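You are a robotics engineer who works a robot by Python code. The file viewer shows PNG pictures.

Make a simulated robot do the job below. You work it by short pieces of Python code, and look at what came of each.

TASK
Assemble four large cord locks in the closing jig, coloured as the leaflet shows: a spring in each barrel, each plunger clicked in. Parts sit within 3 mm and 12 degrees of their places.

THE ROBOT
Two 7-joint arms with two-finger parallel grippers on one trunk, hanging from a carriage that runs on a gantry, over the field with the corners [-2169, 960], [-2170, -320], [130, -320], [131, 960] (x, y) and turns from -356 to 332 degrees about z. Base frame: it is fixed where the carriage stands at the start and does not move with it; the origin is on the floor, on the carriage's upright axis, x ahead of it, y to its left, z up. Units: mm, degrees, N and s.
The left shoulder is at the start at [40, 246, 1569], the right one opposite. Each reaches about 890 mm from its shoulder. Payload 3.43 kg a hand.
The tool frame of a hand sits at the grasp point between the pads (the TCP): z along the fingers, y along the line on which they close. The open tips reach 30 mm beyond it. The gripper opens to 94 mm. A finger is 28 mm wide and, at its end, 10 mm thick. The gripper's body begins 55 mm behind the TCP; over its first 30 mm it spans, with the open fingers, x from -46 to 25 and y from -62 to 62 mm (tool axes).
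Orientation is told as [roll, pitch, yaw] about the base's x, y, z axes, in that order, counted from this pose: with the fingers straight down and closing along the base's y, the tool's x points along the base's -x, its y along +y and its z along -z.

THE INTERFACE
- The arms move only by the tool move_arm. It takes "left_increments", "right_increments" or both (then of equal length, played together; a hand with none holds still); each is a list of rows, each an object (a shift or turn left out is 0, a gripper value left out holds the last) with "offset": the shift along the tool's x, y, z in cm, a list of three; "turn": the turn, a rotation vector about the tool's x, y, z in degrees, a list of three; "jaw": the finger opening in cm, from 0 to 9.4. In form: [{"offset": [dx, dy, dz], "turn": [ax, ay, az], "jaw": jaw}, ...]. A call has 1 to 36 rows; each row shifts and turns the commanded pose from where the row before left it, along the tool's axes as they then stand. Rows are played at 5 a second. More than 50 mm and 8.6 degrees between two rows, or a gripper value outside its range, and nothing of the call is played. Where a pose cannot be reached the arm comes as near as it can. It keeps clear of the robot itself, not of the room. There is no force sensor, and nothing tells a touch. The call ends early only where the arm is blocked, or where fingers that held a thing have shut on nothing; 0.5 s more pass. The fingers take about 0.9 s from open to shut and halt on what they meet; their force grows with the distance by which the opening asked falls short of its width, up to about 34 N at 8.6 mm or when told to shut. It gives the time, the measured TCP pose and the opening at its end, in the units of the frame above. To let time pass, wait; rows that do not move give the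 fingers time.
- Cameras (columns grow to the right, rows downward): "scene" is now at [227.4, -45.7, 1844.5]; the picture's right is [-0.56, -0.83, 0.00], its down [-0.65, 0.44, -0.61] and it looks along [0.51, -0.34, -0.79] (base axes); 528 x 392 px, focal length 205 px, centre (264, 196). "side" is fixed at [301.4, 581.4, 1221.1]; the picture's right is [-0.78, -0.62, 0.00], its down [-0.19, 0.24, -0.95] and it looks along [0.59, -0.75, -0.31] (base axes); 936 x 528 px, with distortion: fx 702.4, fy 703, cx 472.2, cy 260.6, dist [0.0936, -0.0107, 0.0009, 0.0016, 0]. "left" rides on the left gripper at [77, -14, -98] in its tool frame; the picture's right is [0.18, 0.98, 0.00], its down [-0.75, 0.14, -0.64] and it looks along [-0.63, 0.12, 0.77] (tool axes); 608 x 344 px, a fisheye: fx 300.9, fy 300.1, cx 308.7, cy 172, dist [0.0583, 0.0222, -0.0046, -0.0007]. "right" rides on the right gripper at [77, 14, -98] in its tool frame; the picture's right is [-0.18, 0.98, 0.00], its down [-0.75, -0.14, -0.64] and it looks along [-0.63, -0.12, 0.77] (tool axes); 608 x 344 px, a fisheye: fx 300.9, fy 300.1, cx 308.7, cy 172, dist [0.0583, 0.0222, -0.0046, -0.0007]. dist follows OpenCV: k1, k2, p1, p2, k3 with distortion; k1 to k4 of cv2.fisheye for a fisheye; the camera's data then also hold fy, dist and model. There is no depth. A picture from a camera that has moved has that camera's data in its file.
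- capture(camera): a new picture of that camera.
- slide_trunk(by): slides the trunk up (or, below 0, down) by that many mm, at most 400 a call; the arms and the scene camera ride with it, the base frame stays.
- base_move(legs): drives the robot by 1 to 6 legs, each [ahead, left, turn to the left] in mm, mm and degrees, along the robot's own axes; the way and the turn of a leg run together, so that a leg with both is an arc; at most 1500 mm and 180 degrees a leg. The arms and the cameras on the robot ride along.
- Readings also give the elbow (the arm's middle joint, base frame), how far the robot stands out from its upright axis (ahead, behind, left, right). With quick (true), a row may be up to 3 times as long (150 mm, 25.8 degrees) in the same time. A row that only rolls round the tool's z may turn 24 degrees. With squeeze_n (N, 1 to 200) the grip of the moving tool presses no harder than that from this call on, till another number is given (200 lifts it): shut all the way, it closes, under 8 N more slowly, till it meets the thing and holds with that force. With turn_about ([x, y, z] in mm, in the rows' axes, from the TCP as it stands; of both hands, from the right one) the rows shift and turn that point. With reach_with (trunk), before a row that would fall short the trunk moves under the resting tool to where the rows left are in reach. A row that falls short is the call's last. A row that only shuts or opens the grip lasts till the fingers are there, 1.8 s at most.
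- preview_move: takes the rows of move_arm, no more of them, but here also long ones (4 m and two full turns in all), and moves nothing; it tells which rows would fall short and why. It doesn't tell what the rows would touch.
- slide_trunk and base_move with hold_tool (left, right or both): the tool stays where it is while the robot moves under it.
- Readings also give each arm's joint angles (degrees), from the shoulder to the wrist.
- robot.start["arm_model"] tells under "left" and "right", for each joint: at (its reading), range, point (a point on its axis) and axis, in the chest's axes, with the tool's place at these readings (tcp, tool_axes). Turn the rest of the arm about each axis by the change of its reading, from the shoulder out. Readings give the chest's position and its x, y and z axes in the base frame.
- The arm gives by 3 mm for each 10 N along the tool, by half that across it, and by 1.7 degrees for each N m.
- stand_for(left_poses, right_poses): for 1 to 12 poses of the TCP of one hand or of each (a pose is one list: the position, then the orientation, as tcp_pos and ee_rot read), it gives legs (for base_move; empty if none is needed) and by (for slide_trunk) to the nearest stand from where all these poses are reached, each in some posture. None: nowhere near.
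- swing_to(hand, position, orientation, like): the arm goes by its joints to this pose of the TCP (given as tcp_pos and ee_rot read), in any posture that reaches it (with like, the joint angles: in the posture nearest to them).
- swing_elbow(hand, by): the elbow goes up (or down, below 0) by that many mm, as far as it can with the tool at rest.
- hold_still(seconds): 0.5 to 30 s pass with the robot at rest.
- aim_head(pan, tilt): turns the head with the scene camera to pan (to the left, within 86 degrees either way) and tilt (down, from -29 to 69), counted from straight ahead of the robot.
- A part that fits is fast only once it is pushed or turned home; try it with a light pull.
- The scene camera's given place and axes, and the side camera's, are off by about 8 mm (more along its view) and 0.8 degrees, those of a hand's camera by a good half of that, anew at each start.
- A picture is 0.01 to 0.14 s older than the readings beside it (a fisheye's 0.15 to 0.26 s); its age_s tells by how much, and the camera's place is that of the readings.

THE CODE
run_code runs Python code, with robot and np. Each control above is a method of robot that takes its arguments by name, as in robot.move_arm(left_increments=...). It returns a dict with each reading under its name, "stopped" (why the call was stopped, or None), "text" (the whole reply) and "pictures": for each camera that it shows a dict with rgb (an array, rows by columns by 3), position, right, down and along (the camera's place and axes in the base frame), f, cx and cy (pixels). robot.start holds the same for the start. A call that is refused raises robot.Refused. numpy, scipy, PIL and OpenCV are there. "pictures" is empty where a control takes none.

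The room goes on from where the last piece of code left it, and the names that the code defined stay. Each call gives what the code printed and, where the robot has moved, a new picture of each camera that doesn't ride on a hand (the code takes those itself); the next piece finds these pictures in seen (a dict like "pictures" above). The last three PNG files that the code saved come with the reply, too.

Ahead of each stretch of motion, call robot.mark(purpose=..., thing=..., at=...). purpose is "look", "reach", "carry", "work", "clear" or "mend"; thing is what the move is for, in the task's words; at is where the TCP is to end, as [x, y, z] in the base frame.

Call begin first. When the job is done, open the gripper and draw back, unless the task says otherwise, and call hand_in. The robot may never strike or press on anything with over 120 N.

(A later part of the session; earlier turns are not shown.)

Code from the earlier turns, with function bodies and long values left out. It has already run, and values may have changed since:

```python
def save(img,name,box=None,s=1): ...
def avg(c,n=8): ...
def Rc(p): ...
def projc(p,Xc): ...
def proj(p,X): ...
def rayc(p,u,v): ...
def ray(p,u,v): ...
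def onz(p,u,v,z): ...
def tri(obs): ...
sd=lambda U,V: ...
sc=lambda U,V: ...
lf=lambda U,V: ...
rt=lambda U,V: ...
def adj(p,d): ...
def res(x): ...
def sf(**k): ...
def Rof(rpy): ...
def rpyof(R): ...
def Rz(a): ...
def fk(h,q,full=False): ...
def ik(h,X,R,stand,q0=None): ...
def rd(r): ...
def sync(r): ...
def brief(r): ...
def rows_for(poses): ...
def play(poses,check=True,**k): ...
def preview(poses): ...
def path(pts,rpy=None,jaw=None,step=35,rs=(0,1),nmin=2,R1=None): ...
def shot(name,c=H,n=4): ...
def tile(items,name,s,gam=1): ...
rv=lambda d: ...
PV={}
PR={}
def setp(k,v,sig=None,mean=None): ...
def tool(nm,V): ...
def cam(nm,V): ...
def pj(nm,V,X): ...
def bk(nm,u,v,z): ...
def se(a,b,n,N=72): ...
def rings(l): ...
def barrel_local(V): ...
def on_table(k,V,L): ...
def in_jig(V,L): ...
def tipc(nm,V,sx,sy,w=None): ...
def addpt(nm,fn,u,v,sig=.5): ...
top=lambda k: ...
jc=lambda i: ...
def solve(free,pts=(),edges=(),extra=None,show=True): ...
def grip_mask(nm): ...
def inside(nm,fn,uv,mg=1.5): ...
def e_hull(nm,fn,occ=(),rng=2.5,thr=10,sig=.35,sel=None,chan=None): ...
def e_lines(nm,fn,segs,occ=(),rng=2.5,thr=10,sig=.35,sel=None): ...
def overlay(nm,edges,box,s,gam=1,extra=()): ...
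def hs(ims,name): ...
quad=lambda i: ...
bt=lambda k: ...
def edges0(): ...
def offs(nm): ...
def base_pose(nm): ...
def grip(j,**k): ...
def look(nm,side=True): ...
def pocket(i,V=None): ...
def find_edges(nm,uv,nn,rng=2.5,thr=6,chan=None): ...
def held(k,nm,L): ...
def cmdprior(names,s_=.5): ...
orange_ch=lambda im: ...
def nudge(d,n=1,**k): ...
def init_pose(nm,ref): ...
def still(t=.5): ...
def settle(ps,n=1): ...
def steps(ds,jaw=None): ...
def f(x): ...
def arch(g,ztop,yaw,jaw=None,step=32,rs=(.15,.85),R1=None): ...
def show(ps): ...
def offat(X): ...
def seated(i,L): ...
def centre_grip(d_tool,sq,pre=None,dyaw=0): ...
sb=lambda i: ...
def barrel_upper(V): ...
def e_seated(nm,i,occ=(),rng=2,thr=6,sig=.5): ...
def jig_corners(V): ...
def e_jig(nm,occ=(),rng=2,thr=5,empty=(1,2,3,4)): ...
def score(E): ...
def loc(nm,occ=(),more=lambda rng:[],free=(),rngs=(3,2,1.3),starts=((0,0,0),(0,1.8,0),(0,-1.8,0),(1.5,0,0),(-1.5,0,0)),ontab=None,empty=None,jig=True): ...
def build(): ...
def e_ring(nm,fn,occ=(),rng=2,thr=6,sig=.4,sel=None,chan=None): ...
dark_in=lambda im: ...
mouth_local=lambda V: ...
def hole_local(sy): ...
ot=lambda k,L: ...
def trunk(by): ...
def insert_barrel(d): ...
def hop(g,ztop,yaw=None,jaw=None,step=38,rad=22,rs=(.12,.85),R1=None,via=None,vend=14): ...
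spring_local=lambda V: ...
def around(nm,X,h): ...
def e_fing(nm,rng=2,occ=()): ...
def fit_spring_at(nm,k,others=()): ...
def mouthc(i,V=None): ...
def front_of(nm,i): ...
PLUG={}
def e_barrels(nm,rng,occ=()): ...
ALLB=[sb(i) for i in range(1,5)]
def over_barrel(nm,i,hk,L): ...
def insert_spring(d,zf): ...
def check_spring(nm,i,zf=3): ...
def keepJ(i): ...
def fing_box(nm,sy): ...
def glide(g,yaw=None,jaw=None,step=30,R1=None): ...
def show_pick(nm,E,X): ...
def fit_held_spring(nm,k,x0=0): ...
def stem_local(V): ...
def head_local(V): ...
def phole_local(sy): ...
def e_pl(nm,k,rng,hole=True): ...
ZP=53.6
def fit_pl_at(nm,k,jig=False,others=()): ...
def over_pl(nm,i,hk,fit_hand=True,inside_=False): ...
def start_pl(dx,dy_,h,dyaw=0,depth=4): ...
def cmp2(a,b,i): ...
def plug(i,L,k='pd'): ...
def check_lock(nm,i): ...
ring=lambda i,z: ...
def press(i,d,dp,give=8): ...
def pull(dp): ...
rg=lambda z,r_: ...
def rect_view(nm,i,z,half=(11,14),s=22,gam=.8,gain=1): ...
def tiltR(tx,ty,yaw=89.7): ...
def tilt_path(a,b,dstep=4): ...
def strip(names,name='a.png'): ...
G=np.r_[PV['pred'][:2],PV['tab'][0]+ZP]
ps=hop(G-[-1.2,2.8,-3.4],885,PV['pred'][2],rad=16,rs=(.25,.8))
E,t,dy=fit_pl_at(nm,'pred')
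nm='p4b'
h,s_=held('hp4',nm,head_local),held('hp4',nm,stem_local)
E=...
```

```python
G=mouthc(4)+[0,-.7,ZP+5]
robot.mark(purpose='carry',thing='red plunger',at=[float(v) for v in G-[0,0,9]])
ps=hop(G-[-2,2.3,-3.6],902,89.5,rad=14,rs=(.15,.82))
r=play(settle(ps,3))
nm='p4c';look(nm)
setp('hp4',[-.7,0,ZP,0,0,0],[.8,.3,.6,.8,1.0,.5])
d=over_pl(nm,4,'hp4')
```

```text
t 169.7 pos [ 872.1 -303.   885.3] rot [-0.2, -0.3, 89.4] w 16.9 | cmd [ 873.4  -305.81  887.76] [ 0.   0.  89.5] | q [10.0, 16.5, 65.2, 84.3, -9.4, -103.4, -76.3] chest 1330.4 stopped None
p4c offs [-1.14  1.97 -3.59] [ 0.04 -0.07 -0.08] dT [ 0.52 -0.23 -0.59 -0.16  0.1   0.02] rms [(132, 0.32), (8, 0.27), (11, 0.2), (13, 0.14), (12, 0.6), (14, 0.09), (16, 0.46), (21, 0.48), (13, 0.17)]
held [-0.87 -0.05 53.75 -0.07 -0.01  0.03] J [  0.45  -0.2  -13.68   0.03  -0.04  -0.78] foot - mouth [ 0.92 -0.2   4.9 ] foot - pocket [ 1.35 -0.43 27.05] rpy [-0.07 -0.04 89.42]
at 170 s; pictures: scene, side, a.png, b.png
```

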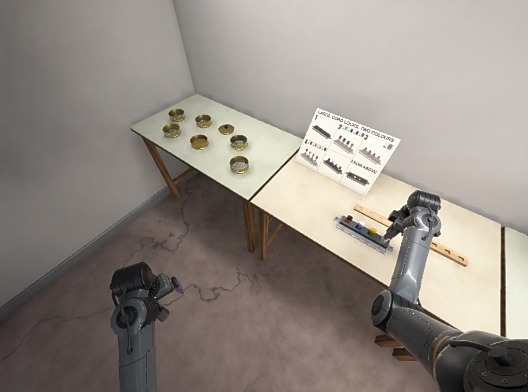

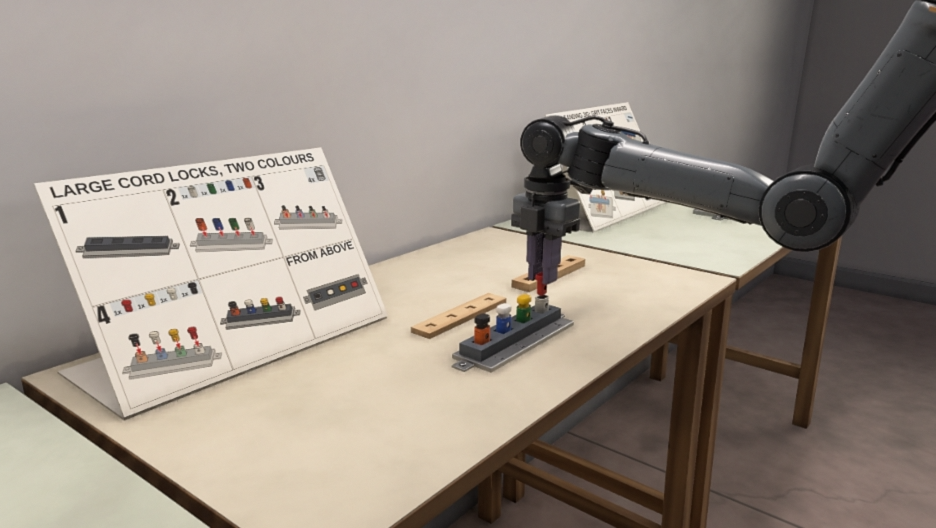

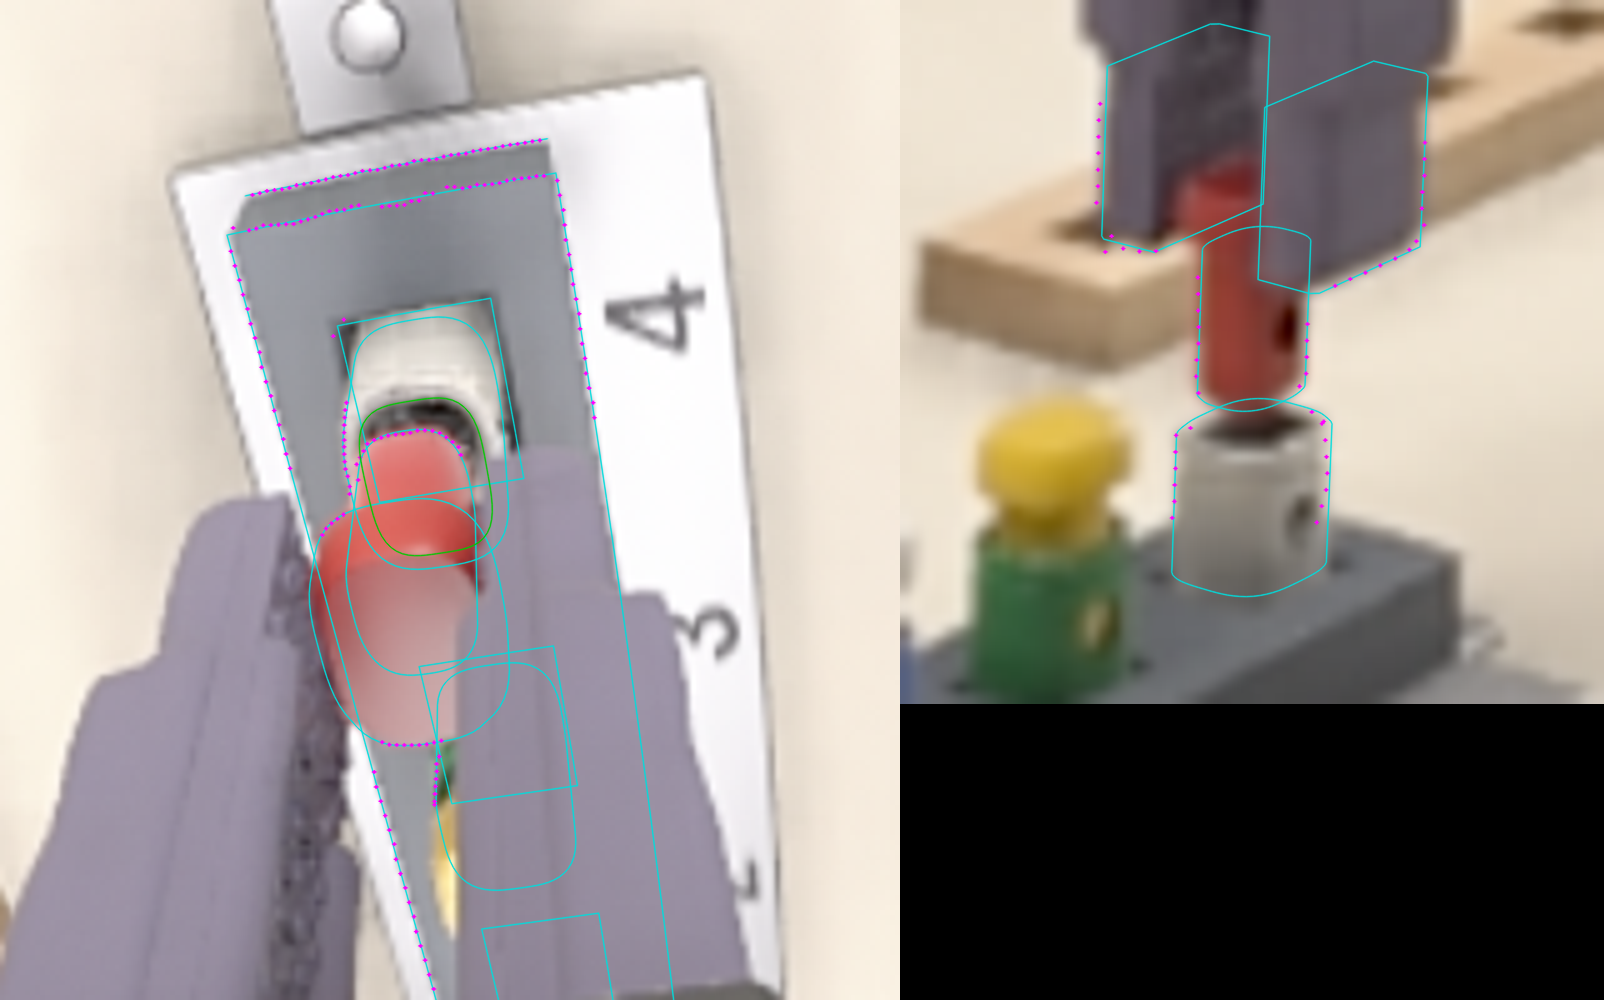

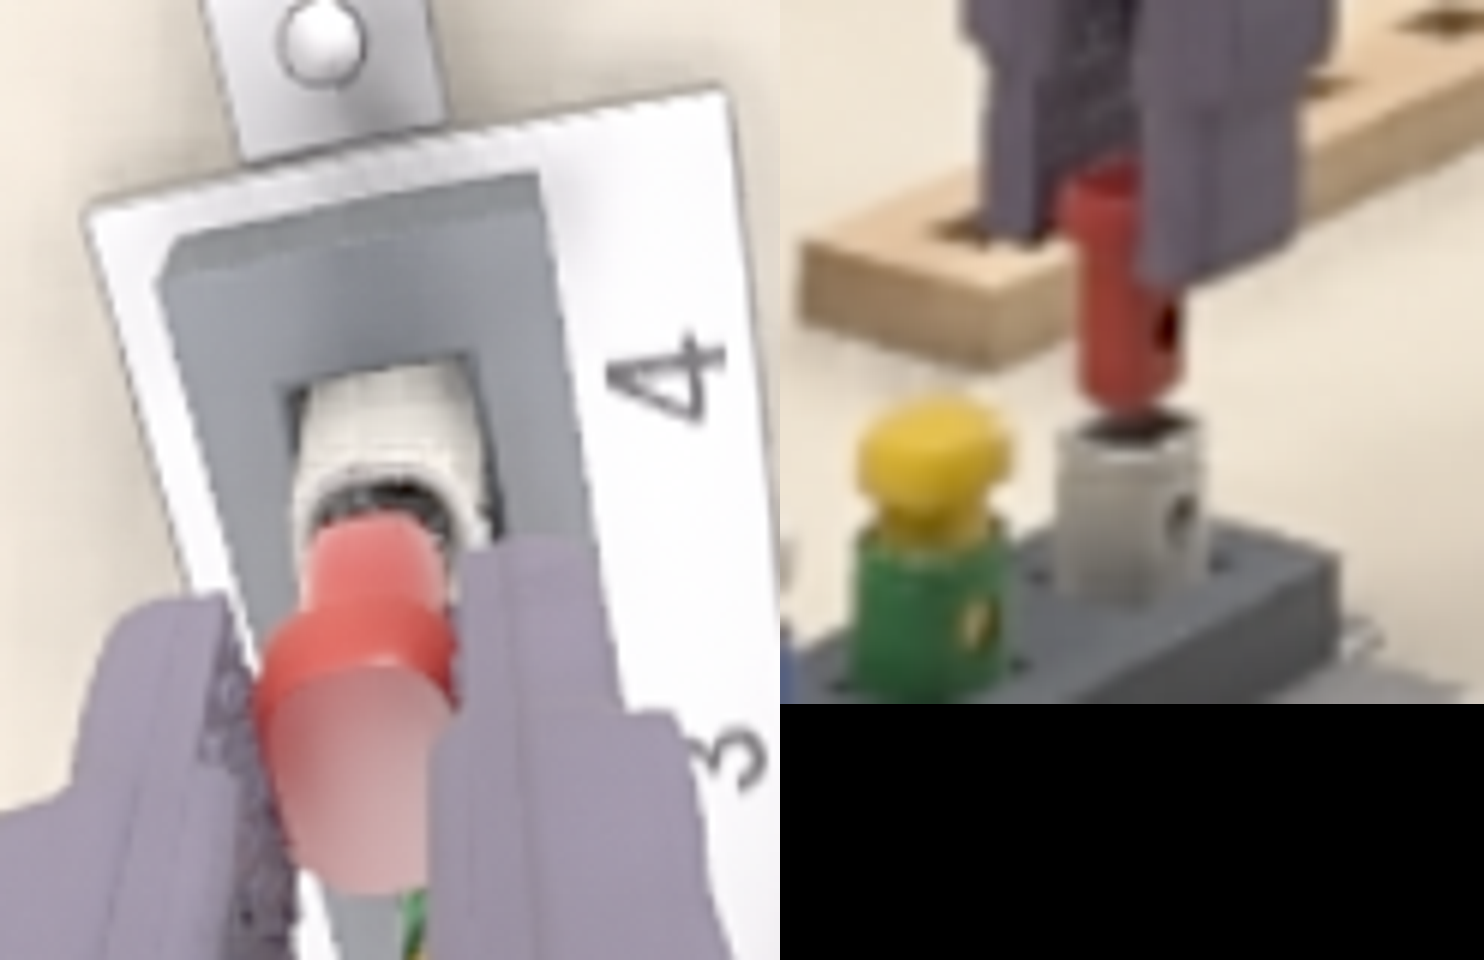

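```python
r=start_pl(-.65,0.05,4.9)
nm='p4d';look(nm)
d=over_pl(nm,4,'hp4',False,True);dp=held('hp4',nm,[0,0,0])(PV)-pocket(4)
```

```text
t 171.2 pos [ 870.  -304.   876.1] rot [-0.1, -0.3, 89.4] w 16.9 | cmd [ 872.75 -305.76  878.86] [ 0.   0.  89.5] | q [9.7, 16.2, 65.2, 83.4, -9.4, -102.0, -76.2] chest 1330.4 stopped None
p4d offs [-1.87  1.97 -3.52] [ 0.17 -0.19 -0.16] dT [ 0.75 -0.09  0.39 -0.1  -0.03 -0.06] rms [(123, 0.29), (10, 0.29), (12, 0.15), (13, 0.29), (12, 0.61), (15, 0.18), (13, 0.4)]
held [-0.87 -0.05 53.75 -0.07 -0.01  0.03] J [  0.48  -0.26 -13.65   0.09   0.01  -0.68] foot - mouth [-0.41  0.05 -3.95] foot - pocket [ 0.08 -0.26 18.23] rpy [-0.19 -0.17 89.34]
at 171 s; pictures: scene, side, a.png, b.png
```

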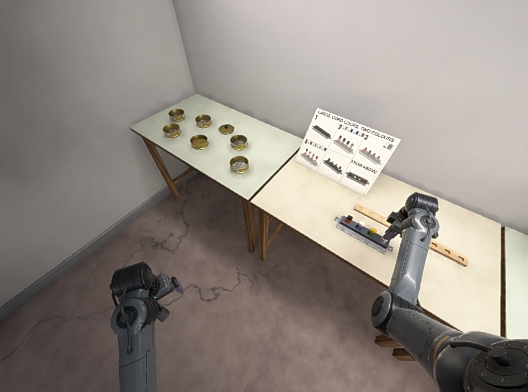

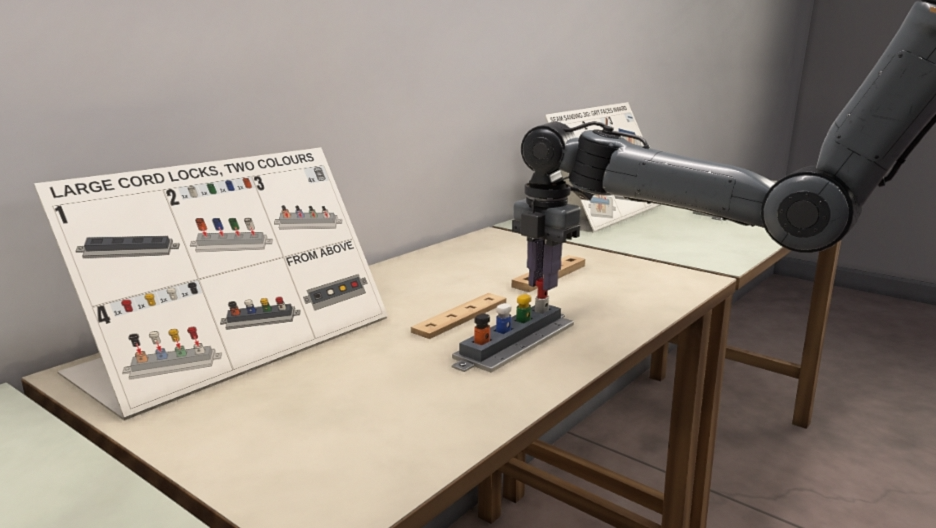

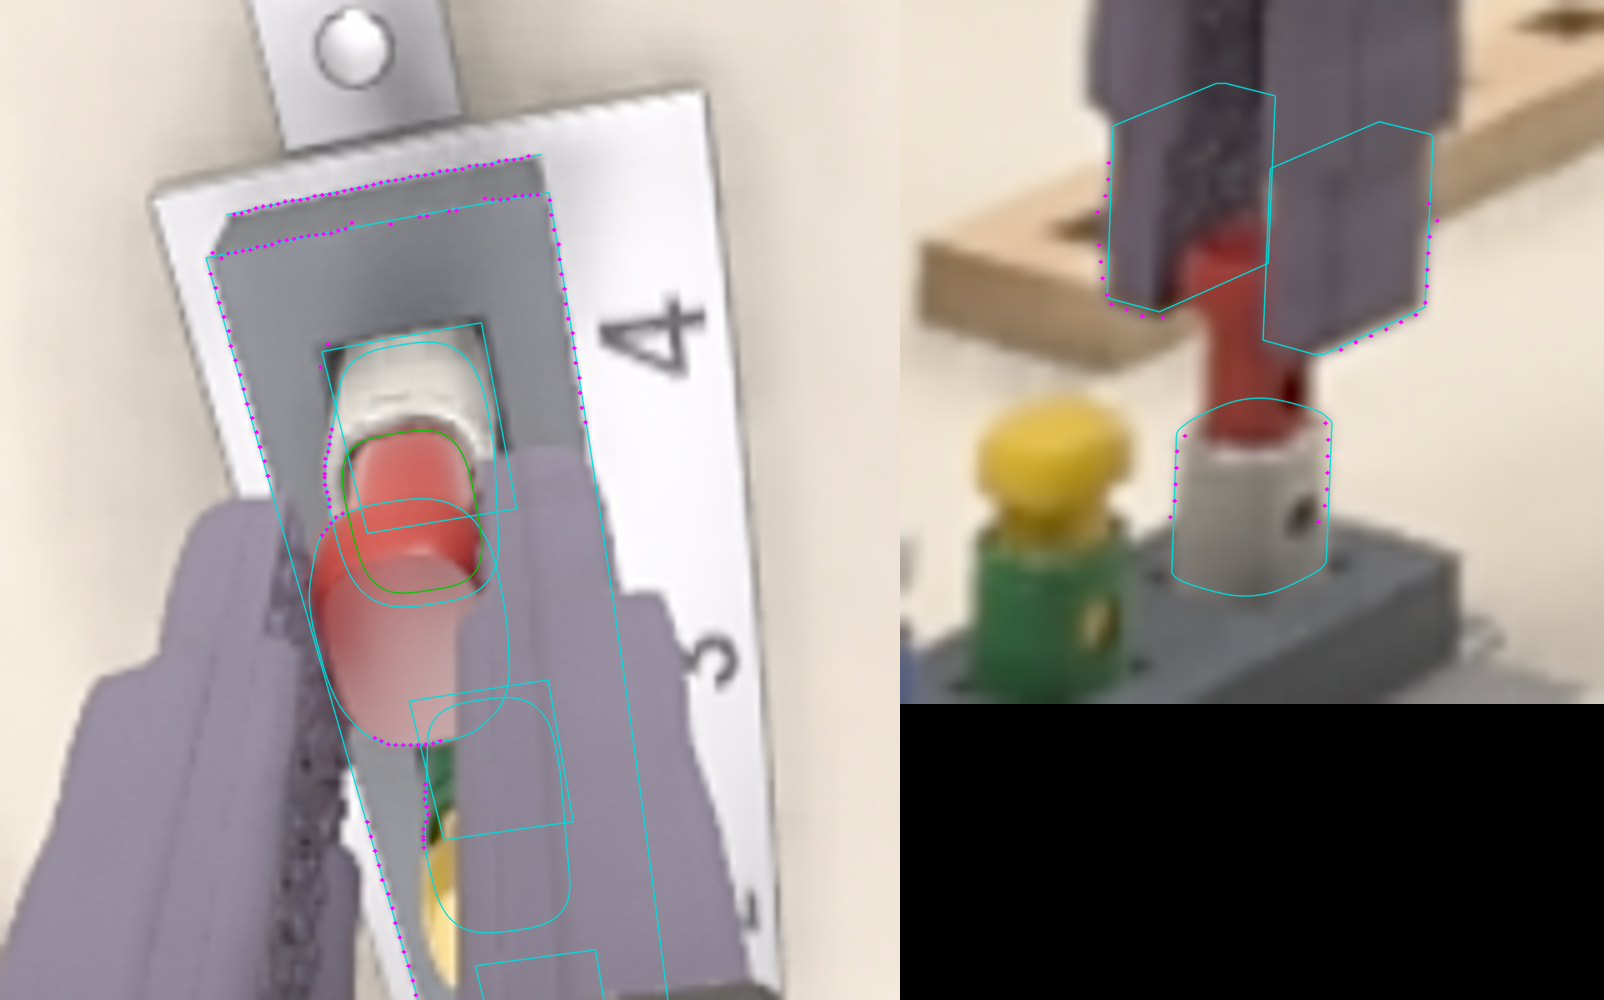

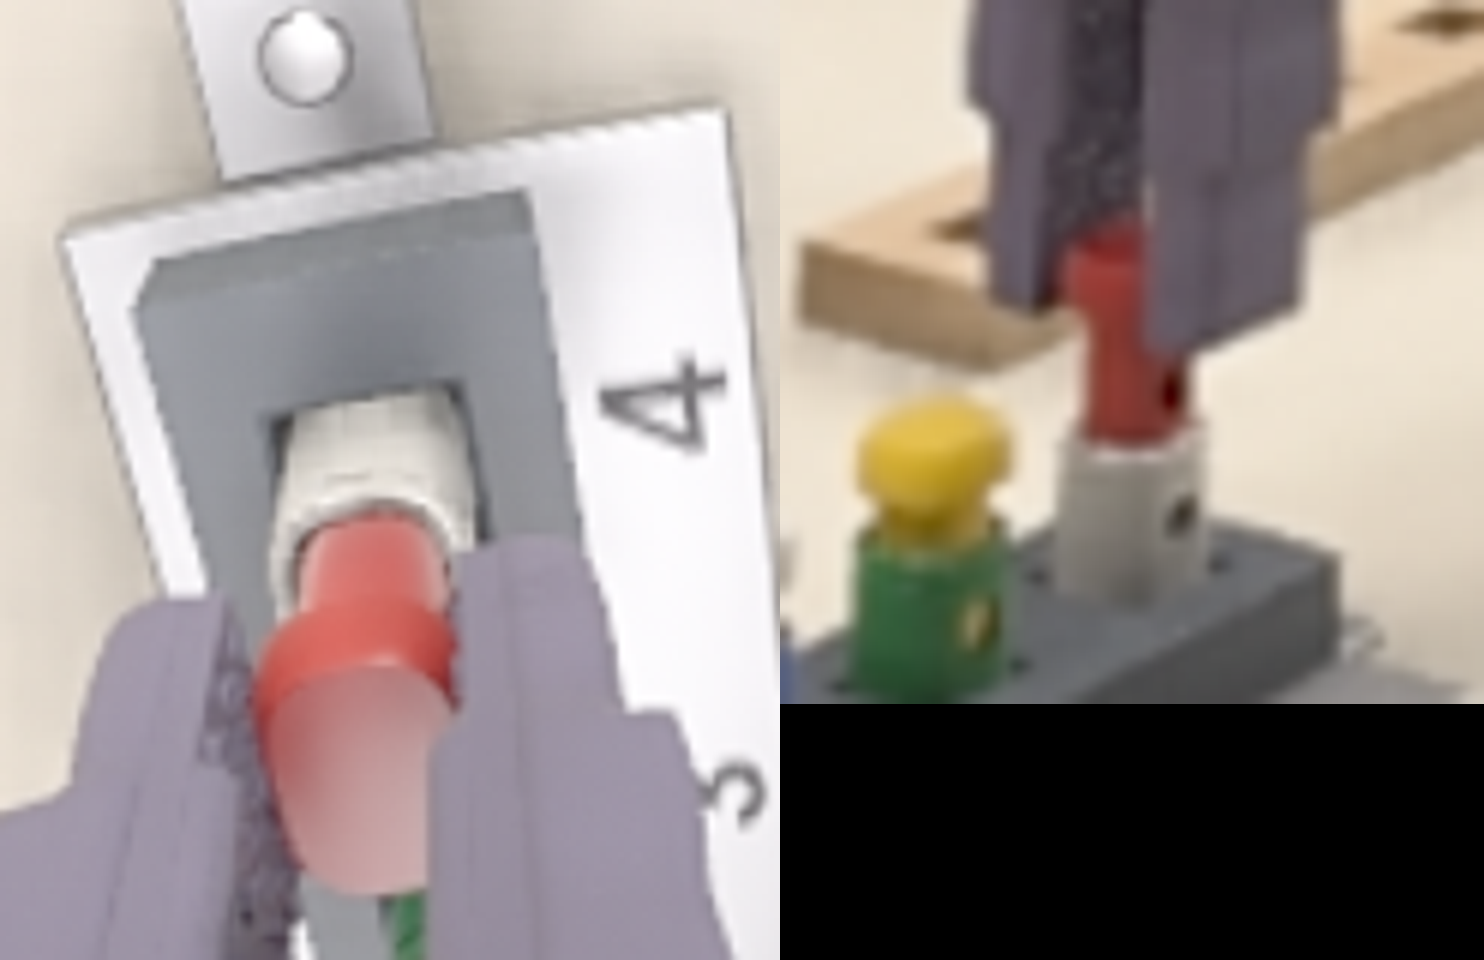

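```python
robot.mark(purpose='work',thing='red plunger, clicked into the white barrel',at=[float(v) for v in mouthc(4)+[0,-.9,ZP-17.4]])
r=press(4,d,dp,8)
nm='p4e';look(nm)
setp('hp4',PV['hp4'],[.4,.2,.6,.4,.8,.4])
d=over_pl(nm,4,'hp4',True,True);dp=held('hp4',nm,[0,0,0])(PV)-pocket(4)
```

```text
t 172.9 pos [ 871.2 -303.8  862.4] rot [0.1, -0.1, 89.3] w 16.9 | cmd [ 872.71 -305.6   857.52] [ 0.   0.  89.5] | q [9.4, 16.4, 64.8, 81.1, -9.4, -100.0, -75.8] chest 1330.6 stopped None
p4e offs [-0.77  2.32  3.99] [-0.11  0.11 -0.19] dT [ 0.29 -0.02 -0.61 -0.15  0.04 -0.02] rms [(108, 0.36), (11, 0.52), (8, 0.46), (13, 0.26), (13, 0.66), (15, 0.36), (11, 0.39)]
held [-0.87 -0.01 53.66 -0.01 -0.09  0.01] J [  0.65  -0.28 -13.64   0.08   0.1   -0.61] foot - mouth [  0.1    0.32 -17.72] foot - pocket [ 0.81 -0.    4.48] rpy [ 0.11  0.11 89.31]
at 173 s; pictures: scene, side, a.png, b.png
```

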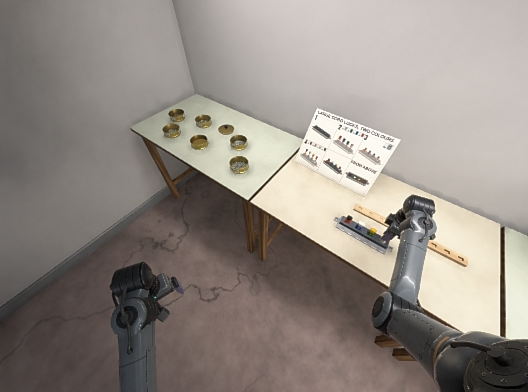

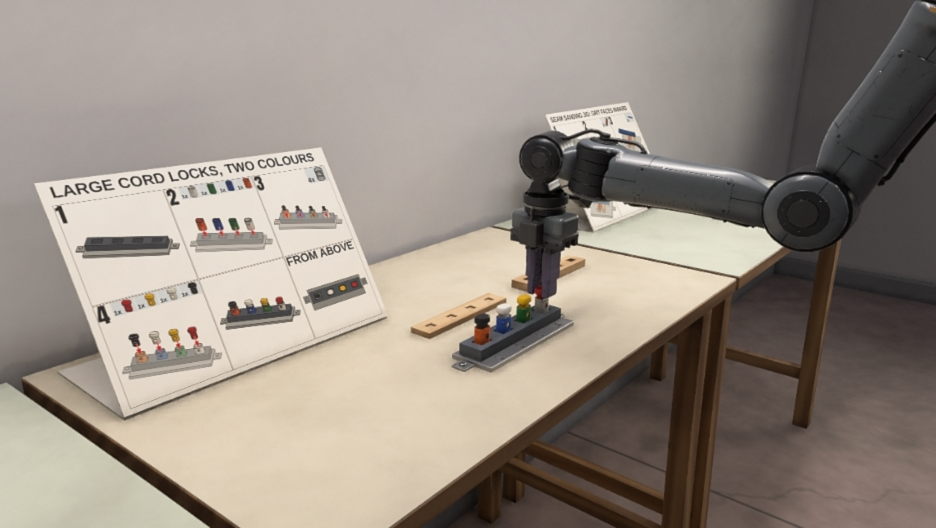

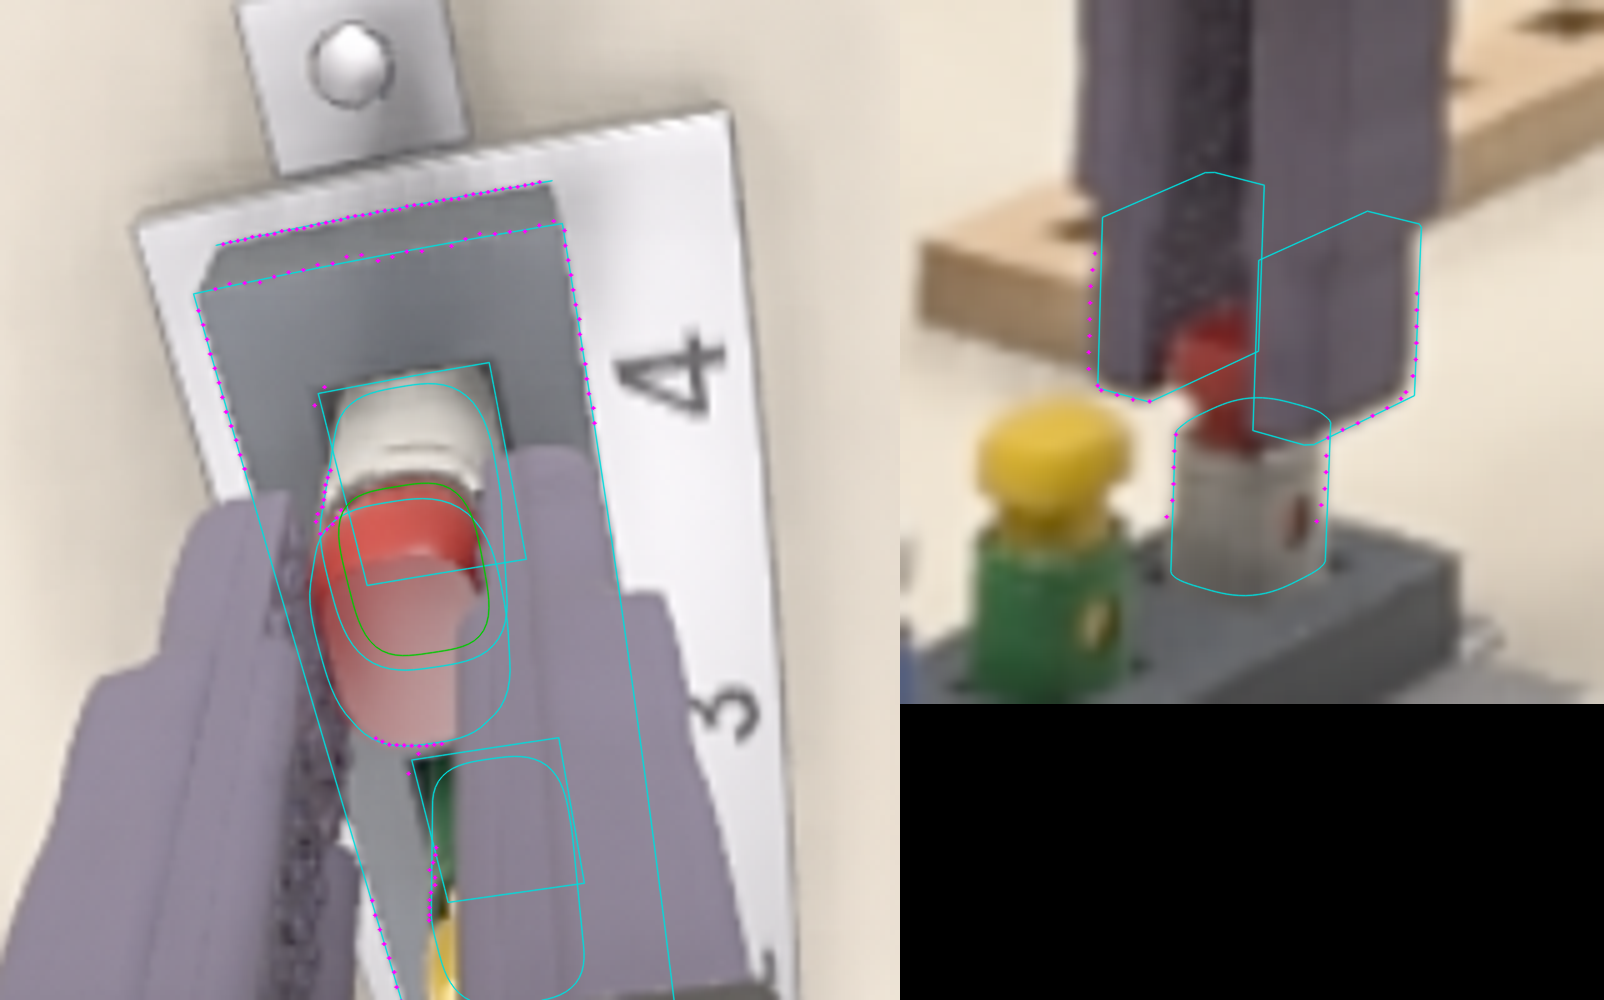

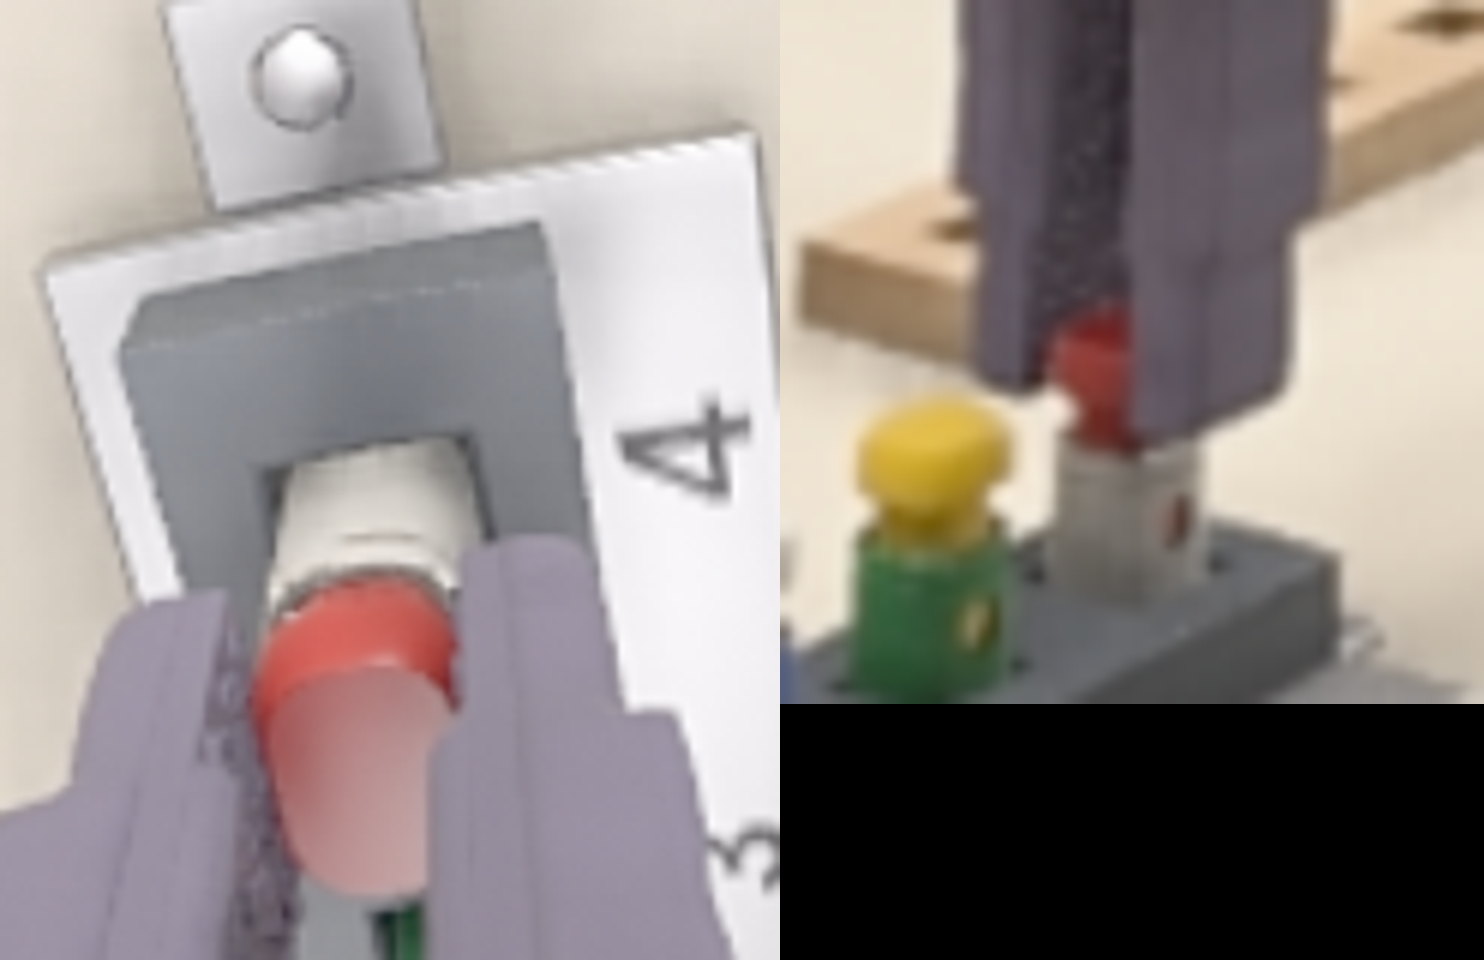

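```python
robot.mark(purpose='work',thing='red plunger, light pull to check the click',at=[float(v) for v in mouthc(4)+[0,-.9,ZP-12.5]])
r=pull(dp)
nm='p4f';look(nm)
cmp2('p4e','p4f',4)
```

```text
t 174.2 pos [ 870.6 -302.7  866.9] rot [-0.1, -0.2, 89.4] w 16.9 | cmd [ 872.38 -305.6   870.52] [ 0.   0.  89.5] | q [9.5, 16.2, 65.1, 82.2, -9.5, -100.7, -75.9] chest 1330.4 stopped None
at 174 s; pictures: scene, side, b.png
```

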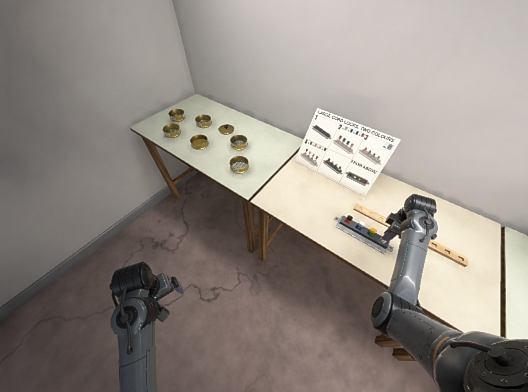

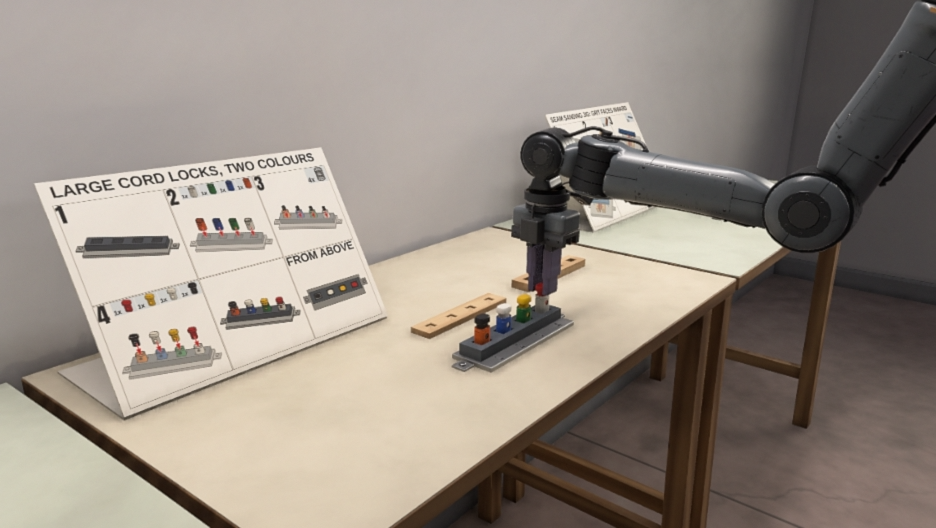

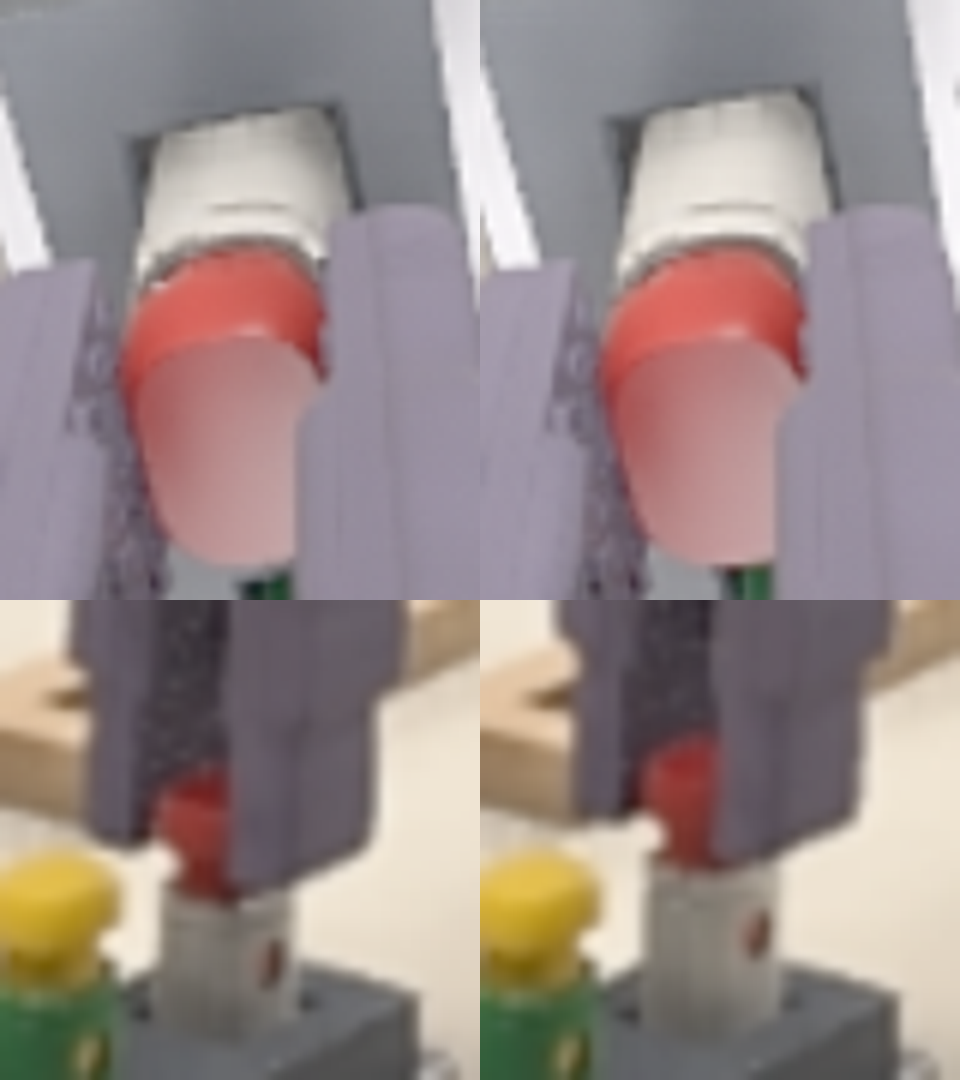

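```python
robot.mark(purpose='carry',thing='cord lock 4, back onto the pocket floor',at=[float(v) for v in mouthc(4)+[0,-.9,ZP-17.4]])
r=play(steps([[0,0,-3],[0,0,-2.2]]))
robot.mark(purpose='clear',thing='cord lock 4',at=[float(v) for v in mouthc(4)+[0,-.9,ZP-17.4]])
r=grip(34)
nm='p4g';look(nm);check_lock(nm,4)
```

```text
t 174.9 pos [ 870.6 -302.2  863.5] rot [-0.4, -0.2, 89.4] w 16.9 | cmd [ 872.38 -305.6   865.32] [ 0.   0.  89.5] | q [9.3, 16.0, 65.1, 81.8, -9.5, -99.9, -75.8] chest 1330.4 stopped None
t 175.8 pos [ 869.2 -303.1  863.8] rot [0.0, 0.1, 89.5] w 33.9 | cmd [ 872.38 -305.6   865.32] [ 0.   0.  89.5] | q [9.2, 16.1, 64.8, 81.7, -9.5, -100.3, -75.6] chest 1330.4 stopped None
p4g offs [-3.02  2.54 -3.64] [-0.27  0.17 -0.08] dT [ 0.13 -0.72 -1.18 -0.13  0.18 -0.03] rms [(130, 0.28), (18, 0.45), (12, 0.48), (17, 0.37), (21, 0.76), (56, 0.35), (5, 0.15)]
J [ -0.15   0.11 -13.56  -0.08  -0.05   1.42] depth [17.04]
at 176 s; pictures: scene, side, b.png
```

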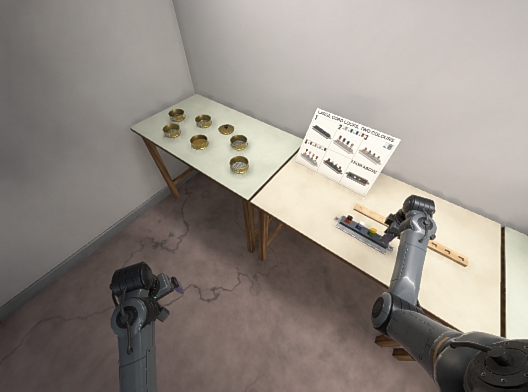

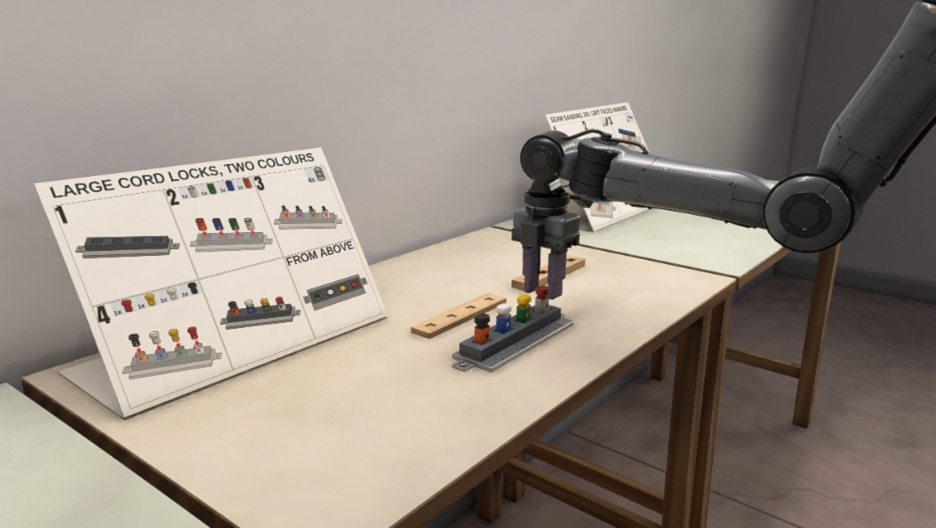

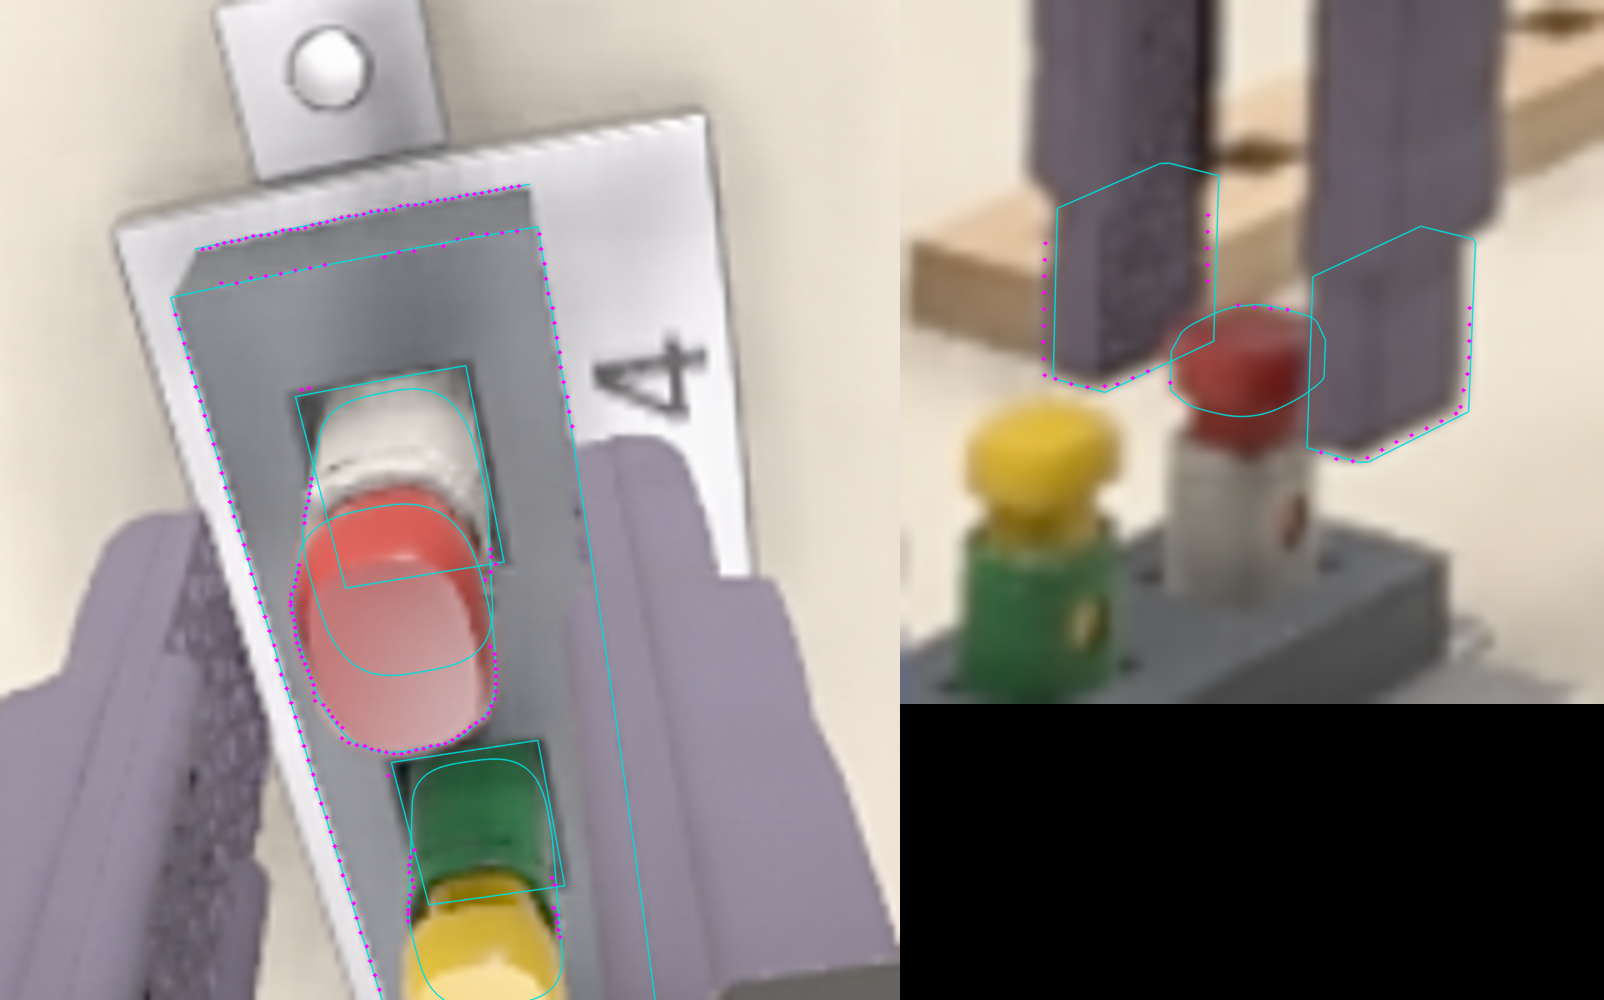

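```python
ps=steps([[0,0,6],[0,0,13],[-2,-1,20],[-9,-4,25],[-14,-7,25],[-13,-7,19],[-8,-4,11],[-3,-1,4]])
ps=[(X,R,94 if i==2 else None) for i,(X,R,_) in enumerate(ps)]
preview(ps)
robot.mark(purpose='clear',thing='finished cord locks',at=[float(v) for v in ps[-1][0]])
r=play(settle(ps,1))
nm='fin';look(nm);sn=nm+'side'
ks=[]
for i in range(1,5):
    PR['J%d'%i]=(np.array([0,0,-13.6,0,0,0]),np.array([.6,.6,.6,.5,.5,2]));ks.append('J%d'%i)
    if 'pd%d'%i in PV: setp('pd%d'%i,[17.3],1.5);ks.append('pd%d'%i)
def more(rng):
    E=e_barrels(nm,rng)
    for i in range(1,5):
        oth=[v for k,v in PLUG.items() if k!=i]
        E+=[e_hull(nm,PLUG[i],[sb(j) for j in range(1,5)]+oth,rng=rng,sig=.5),e_hull(sn,PLUG[i],oth+[sb(j) for j in range(1,5)],rng=1.5,sig=.6)]
    return E
try:
    E=loc(nm,ALLB+list(PLUG.values()),more,ks)
    for k in ks: print(k,PV[k])
except Exception as e: print('fit',e);E=[]
hs([overlay(sn,[],(440,270,590,385),9,.8)],'a.png')
hs([overlay(sn,[],(30,140,400,420),4,.9)],'b.png')
hs([overlay(nm,[],(200,0,440,200),4,.7),overlay(sn,E,(460,275,570,360),7,.8)],'c.png')
```

```text
right hand would fall short: row 6, 7, 8 (row 6: joint 6 at its end (1 is at the shoulder); short by 22.0 mm and 0.0 degrees; another posture of the arm reaches the last pose; with reach_with the robot looks for a place from which the rows are in reach)
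t 177.5 pos [ 843.4 -314.4  954.1] rot [-0.1, 0.0, 89.4] w 94.1 | cmd [ 823.38 -329.6   988.32] [ 0.   0.  89.5] | q [9.0, 14.7, 65.3, 98.3, -5.3, -115.2, -80.6] chest 1330.8 stopped None
fin offs [ 20.55  14.48 -35.41] [-0.12 -0.25 -0.13] dT [ 0.27 -1.38 -0.76 -0.1  -0.03 -0.07] rms [(175, 0.3), (10, 0.33), (8, 0.32), (7, 0.38), (3, 0.55), (20, 0.18), (15, 0.15), (18, 0.29), (22, 0.2), (18, 0.24), (34, 0.52), (17, 0.31)]
J1 [ -0.23   0.08 -13.49  -0.05  -0.05   0.52]
pd1 [16.61]
J2 [  0.09  -0.12 -13.53   0.02  -0.15  -0.24]
pd2 [16.86]
J3 [ -0.19  -0.42 -13.52   0.25   0.09  -0.83]
pd3 [16.79]
J4 [ -0.06  -0.05 -13.58   0.15   0.12  -2.89]
pd4 [17.17]
at 177 s; pictures: scene, side, a.png, b.png, c.png
```

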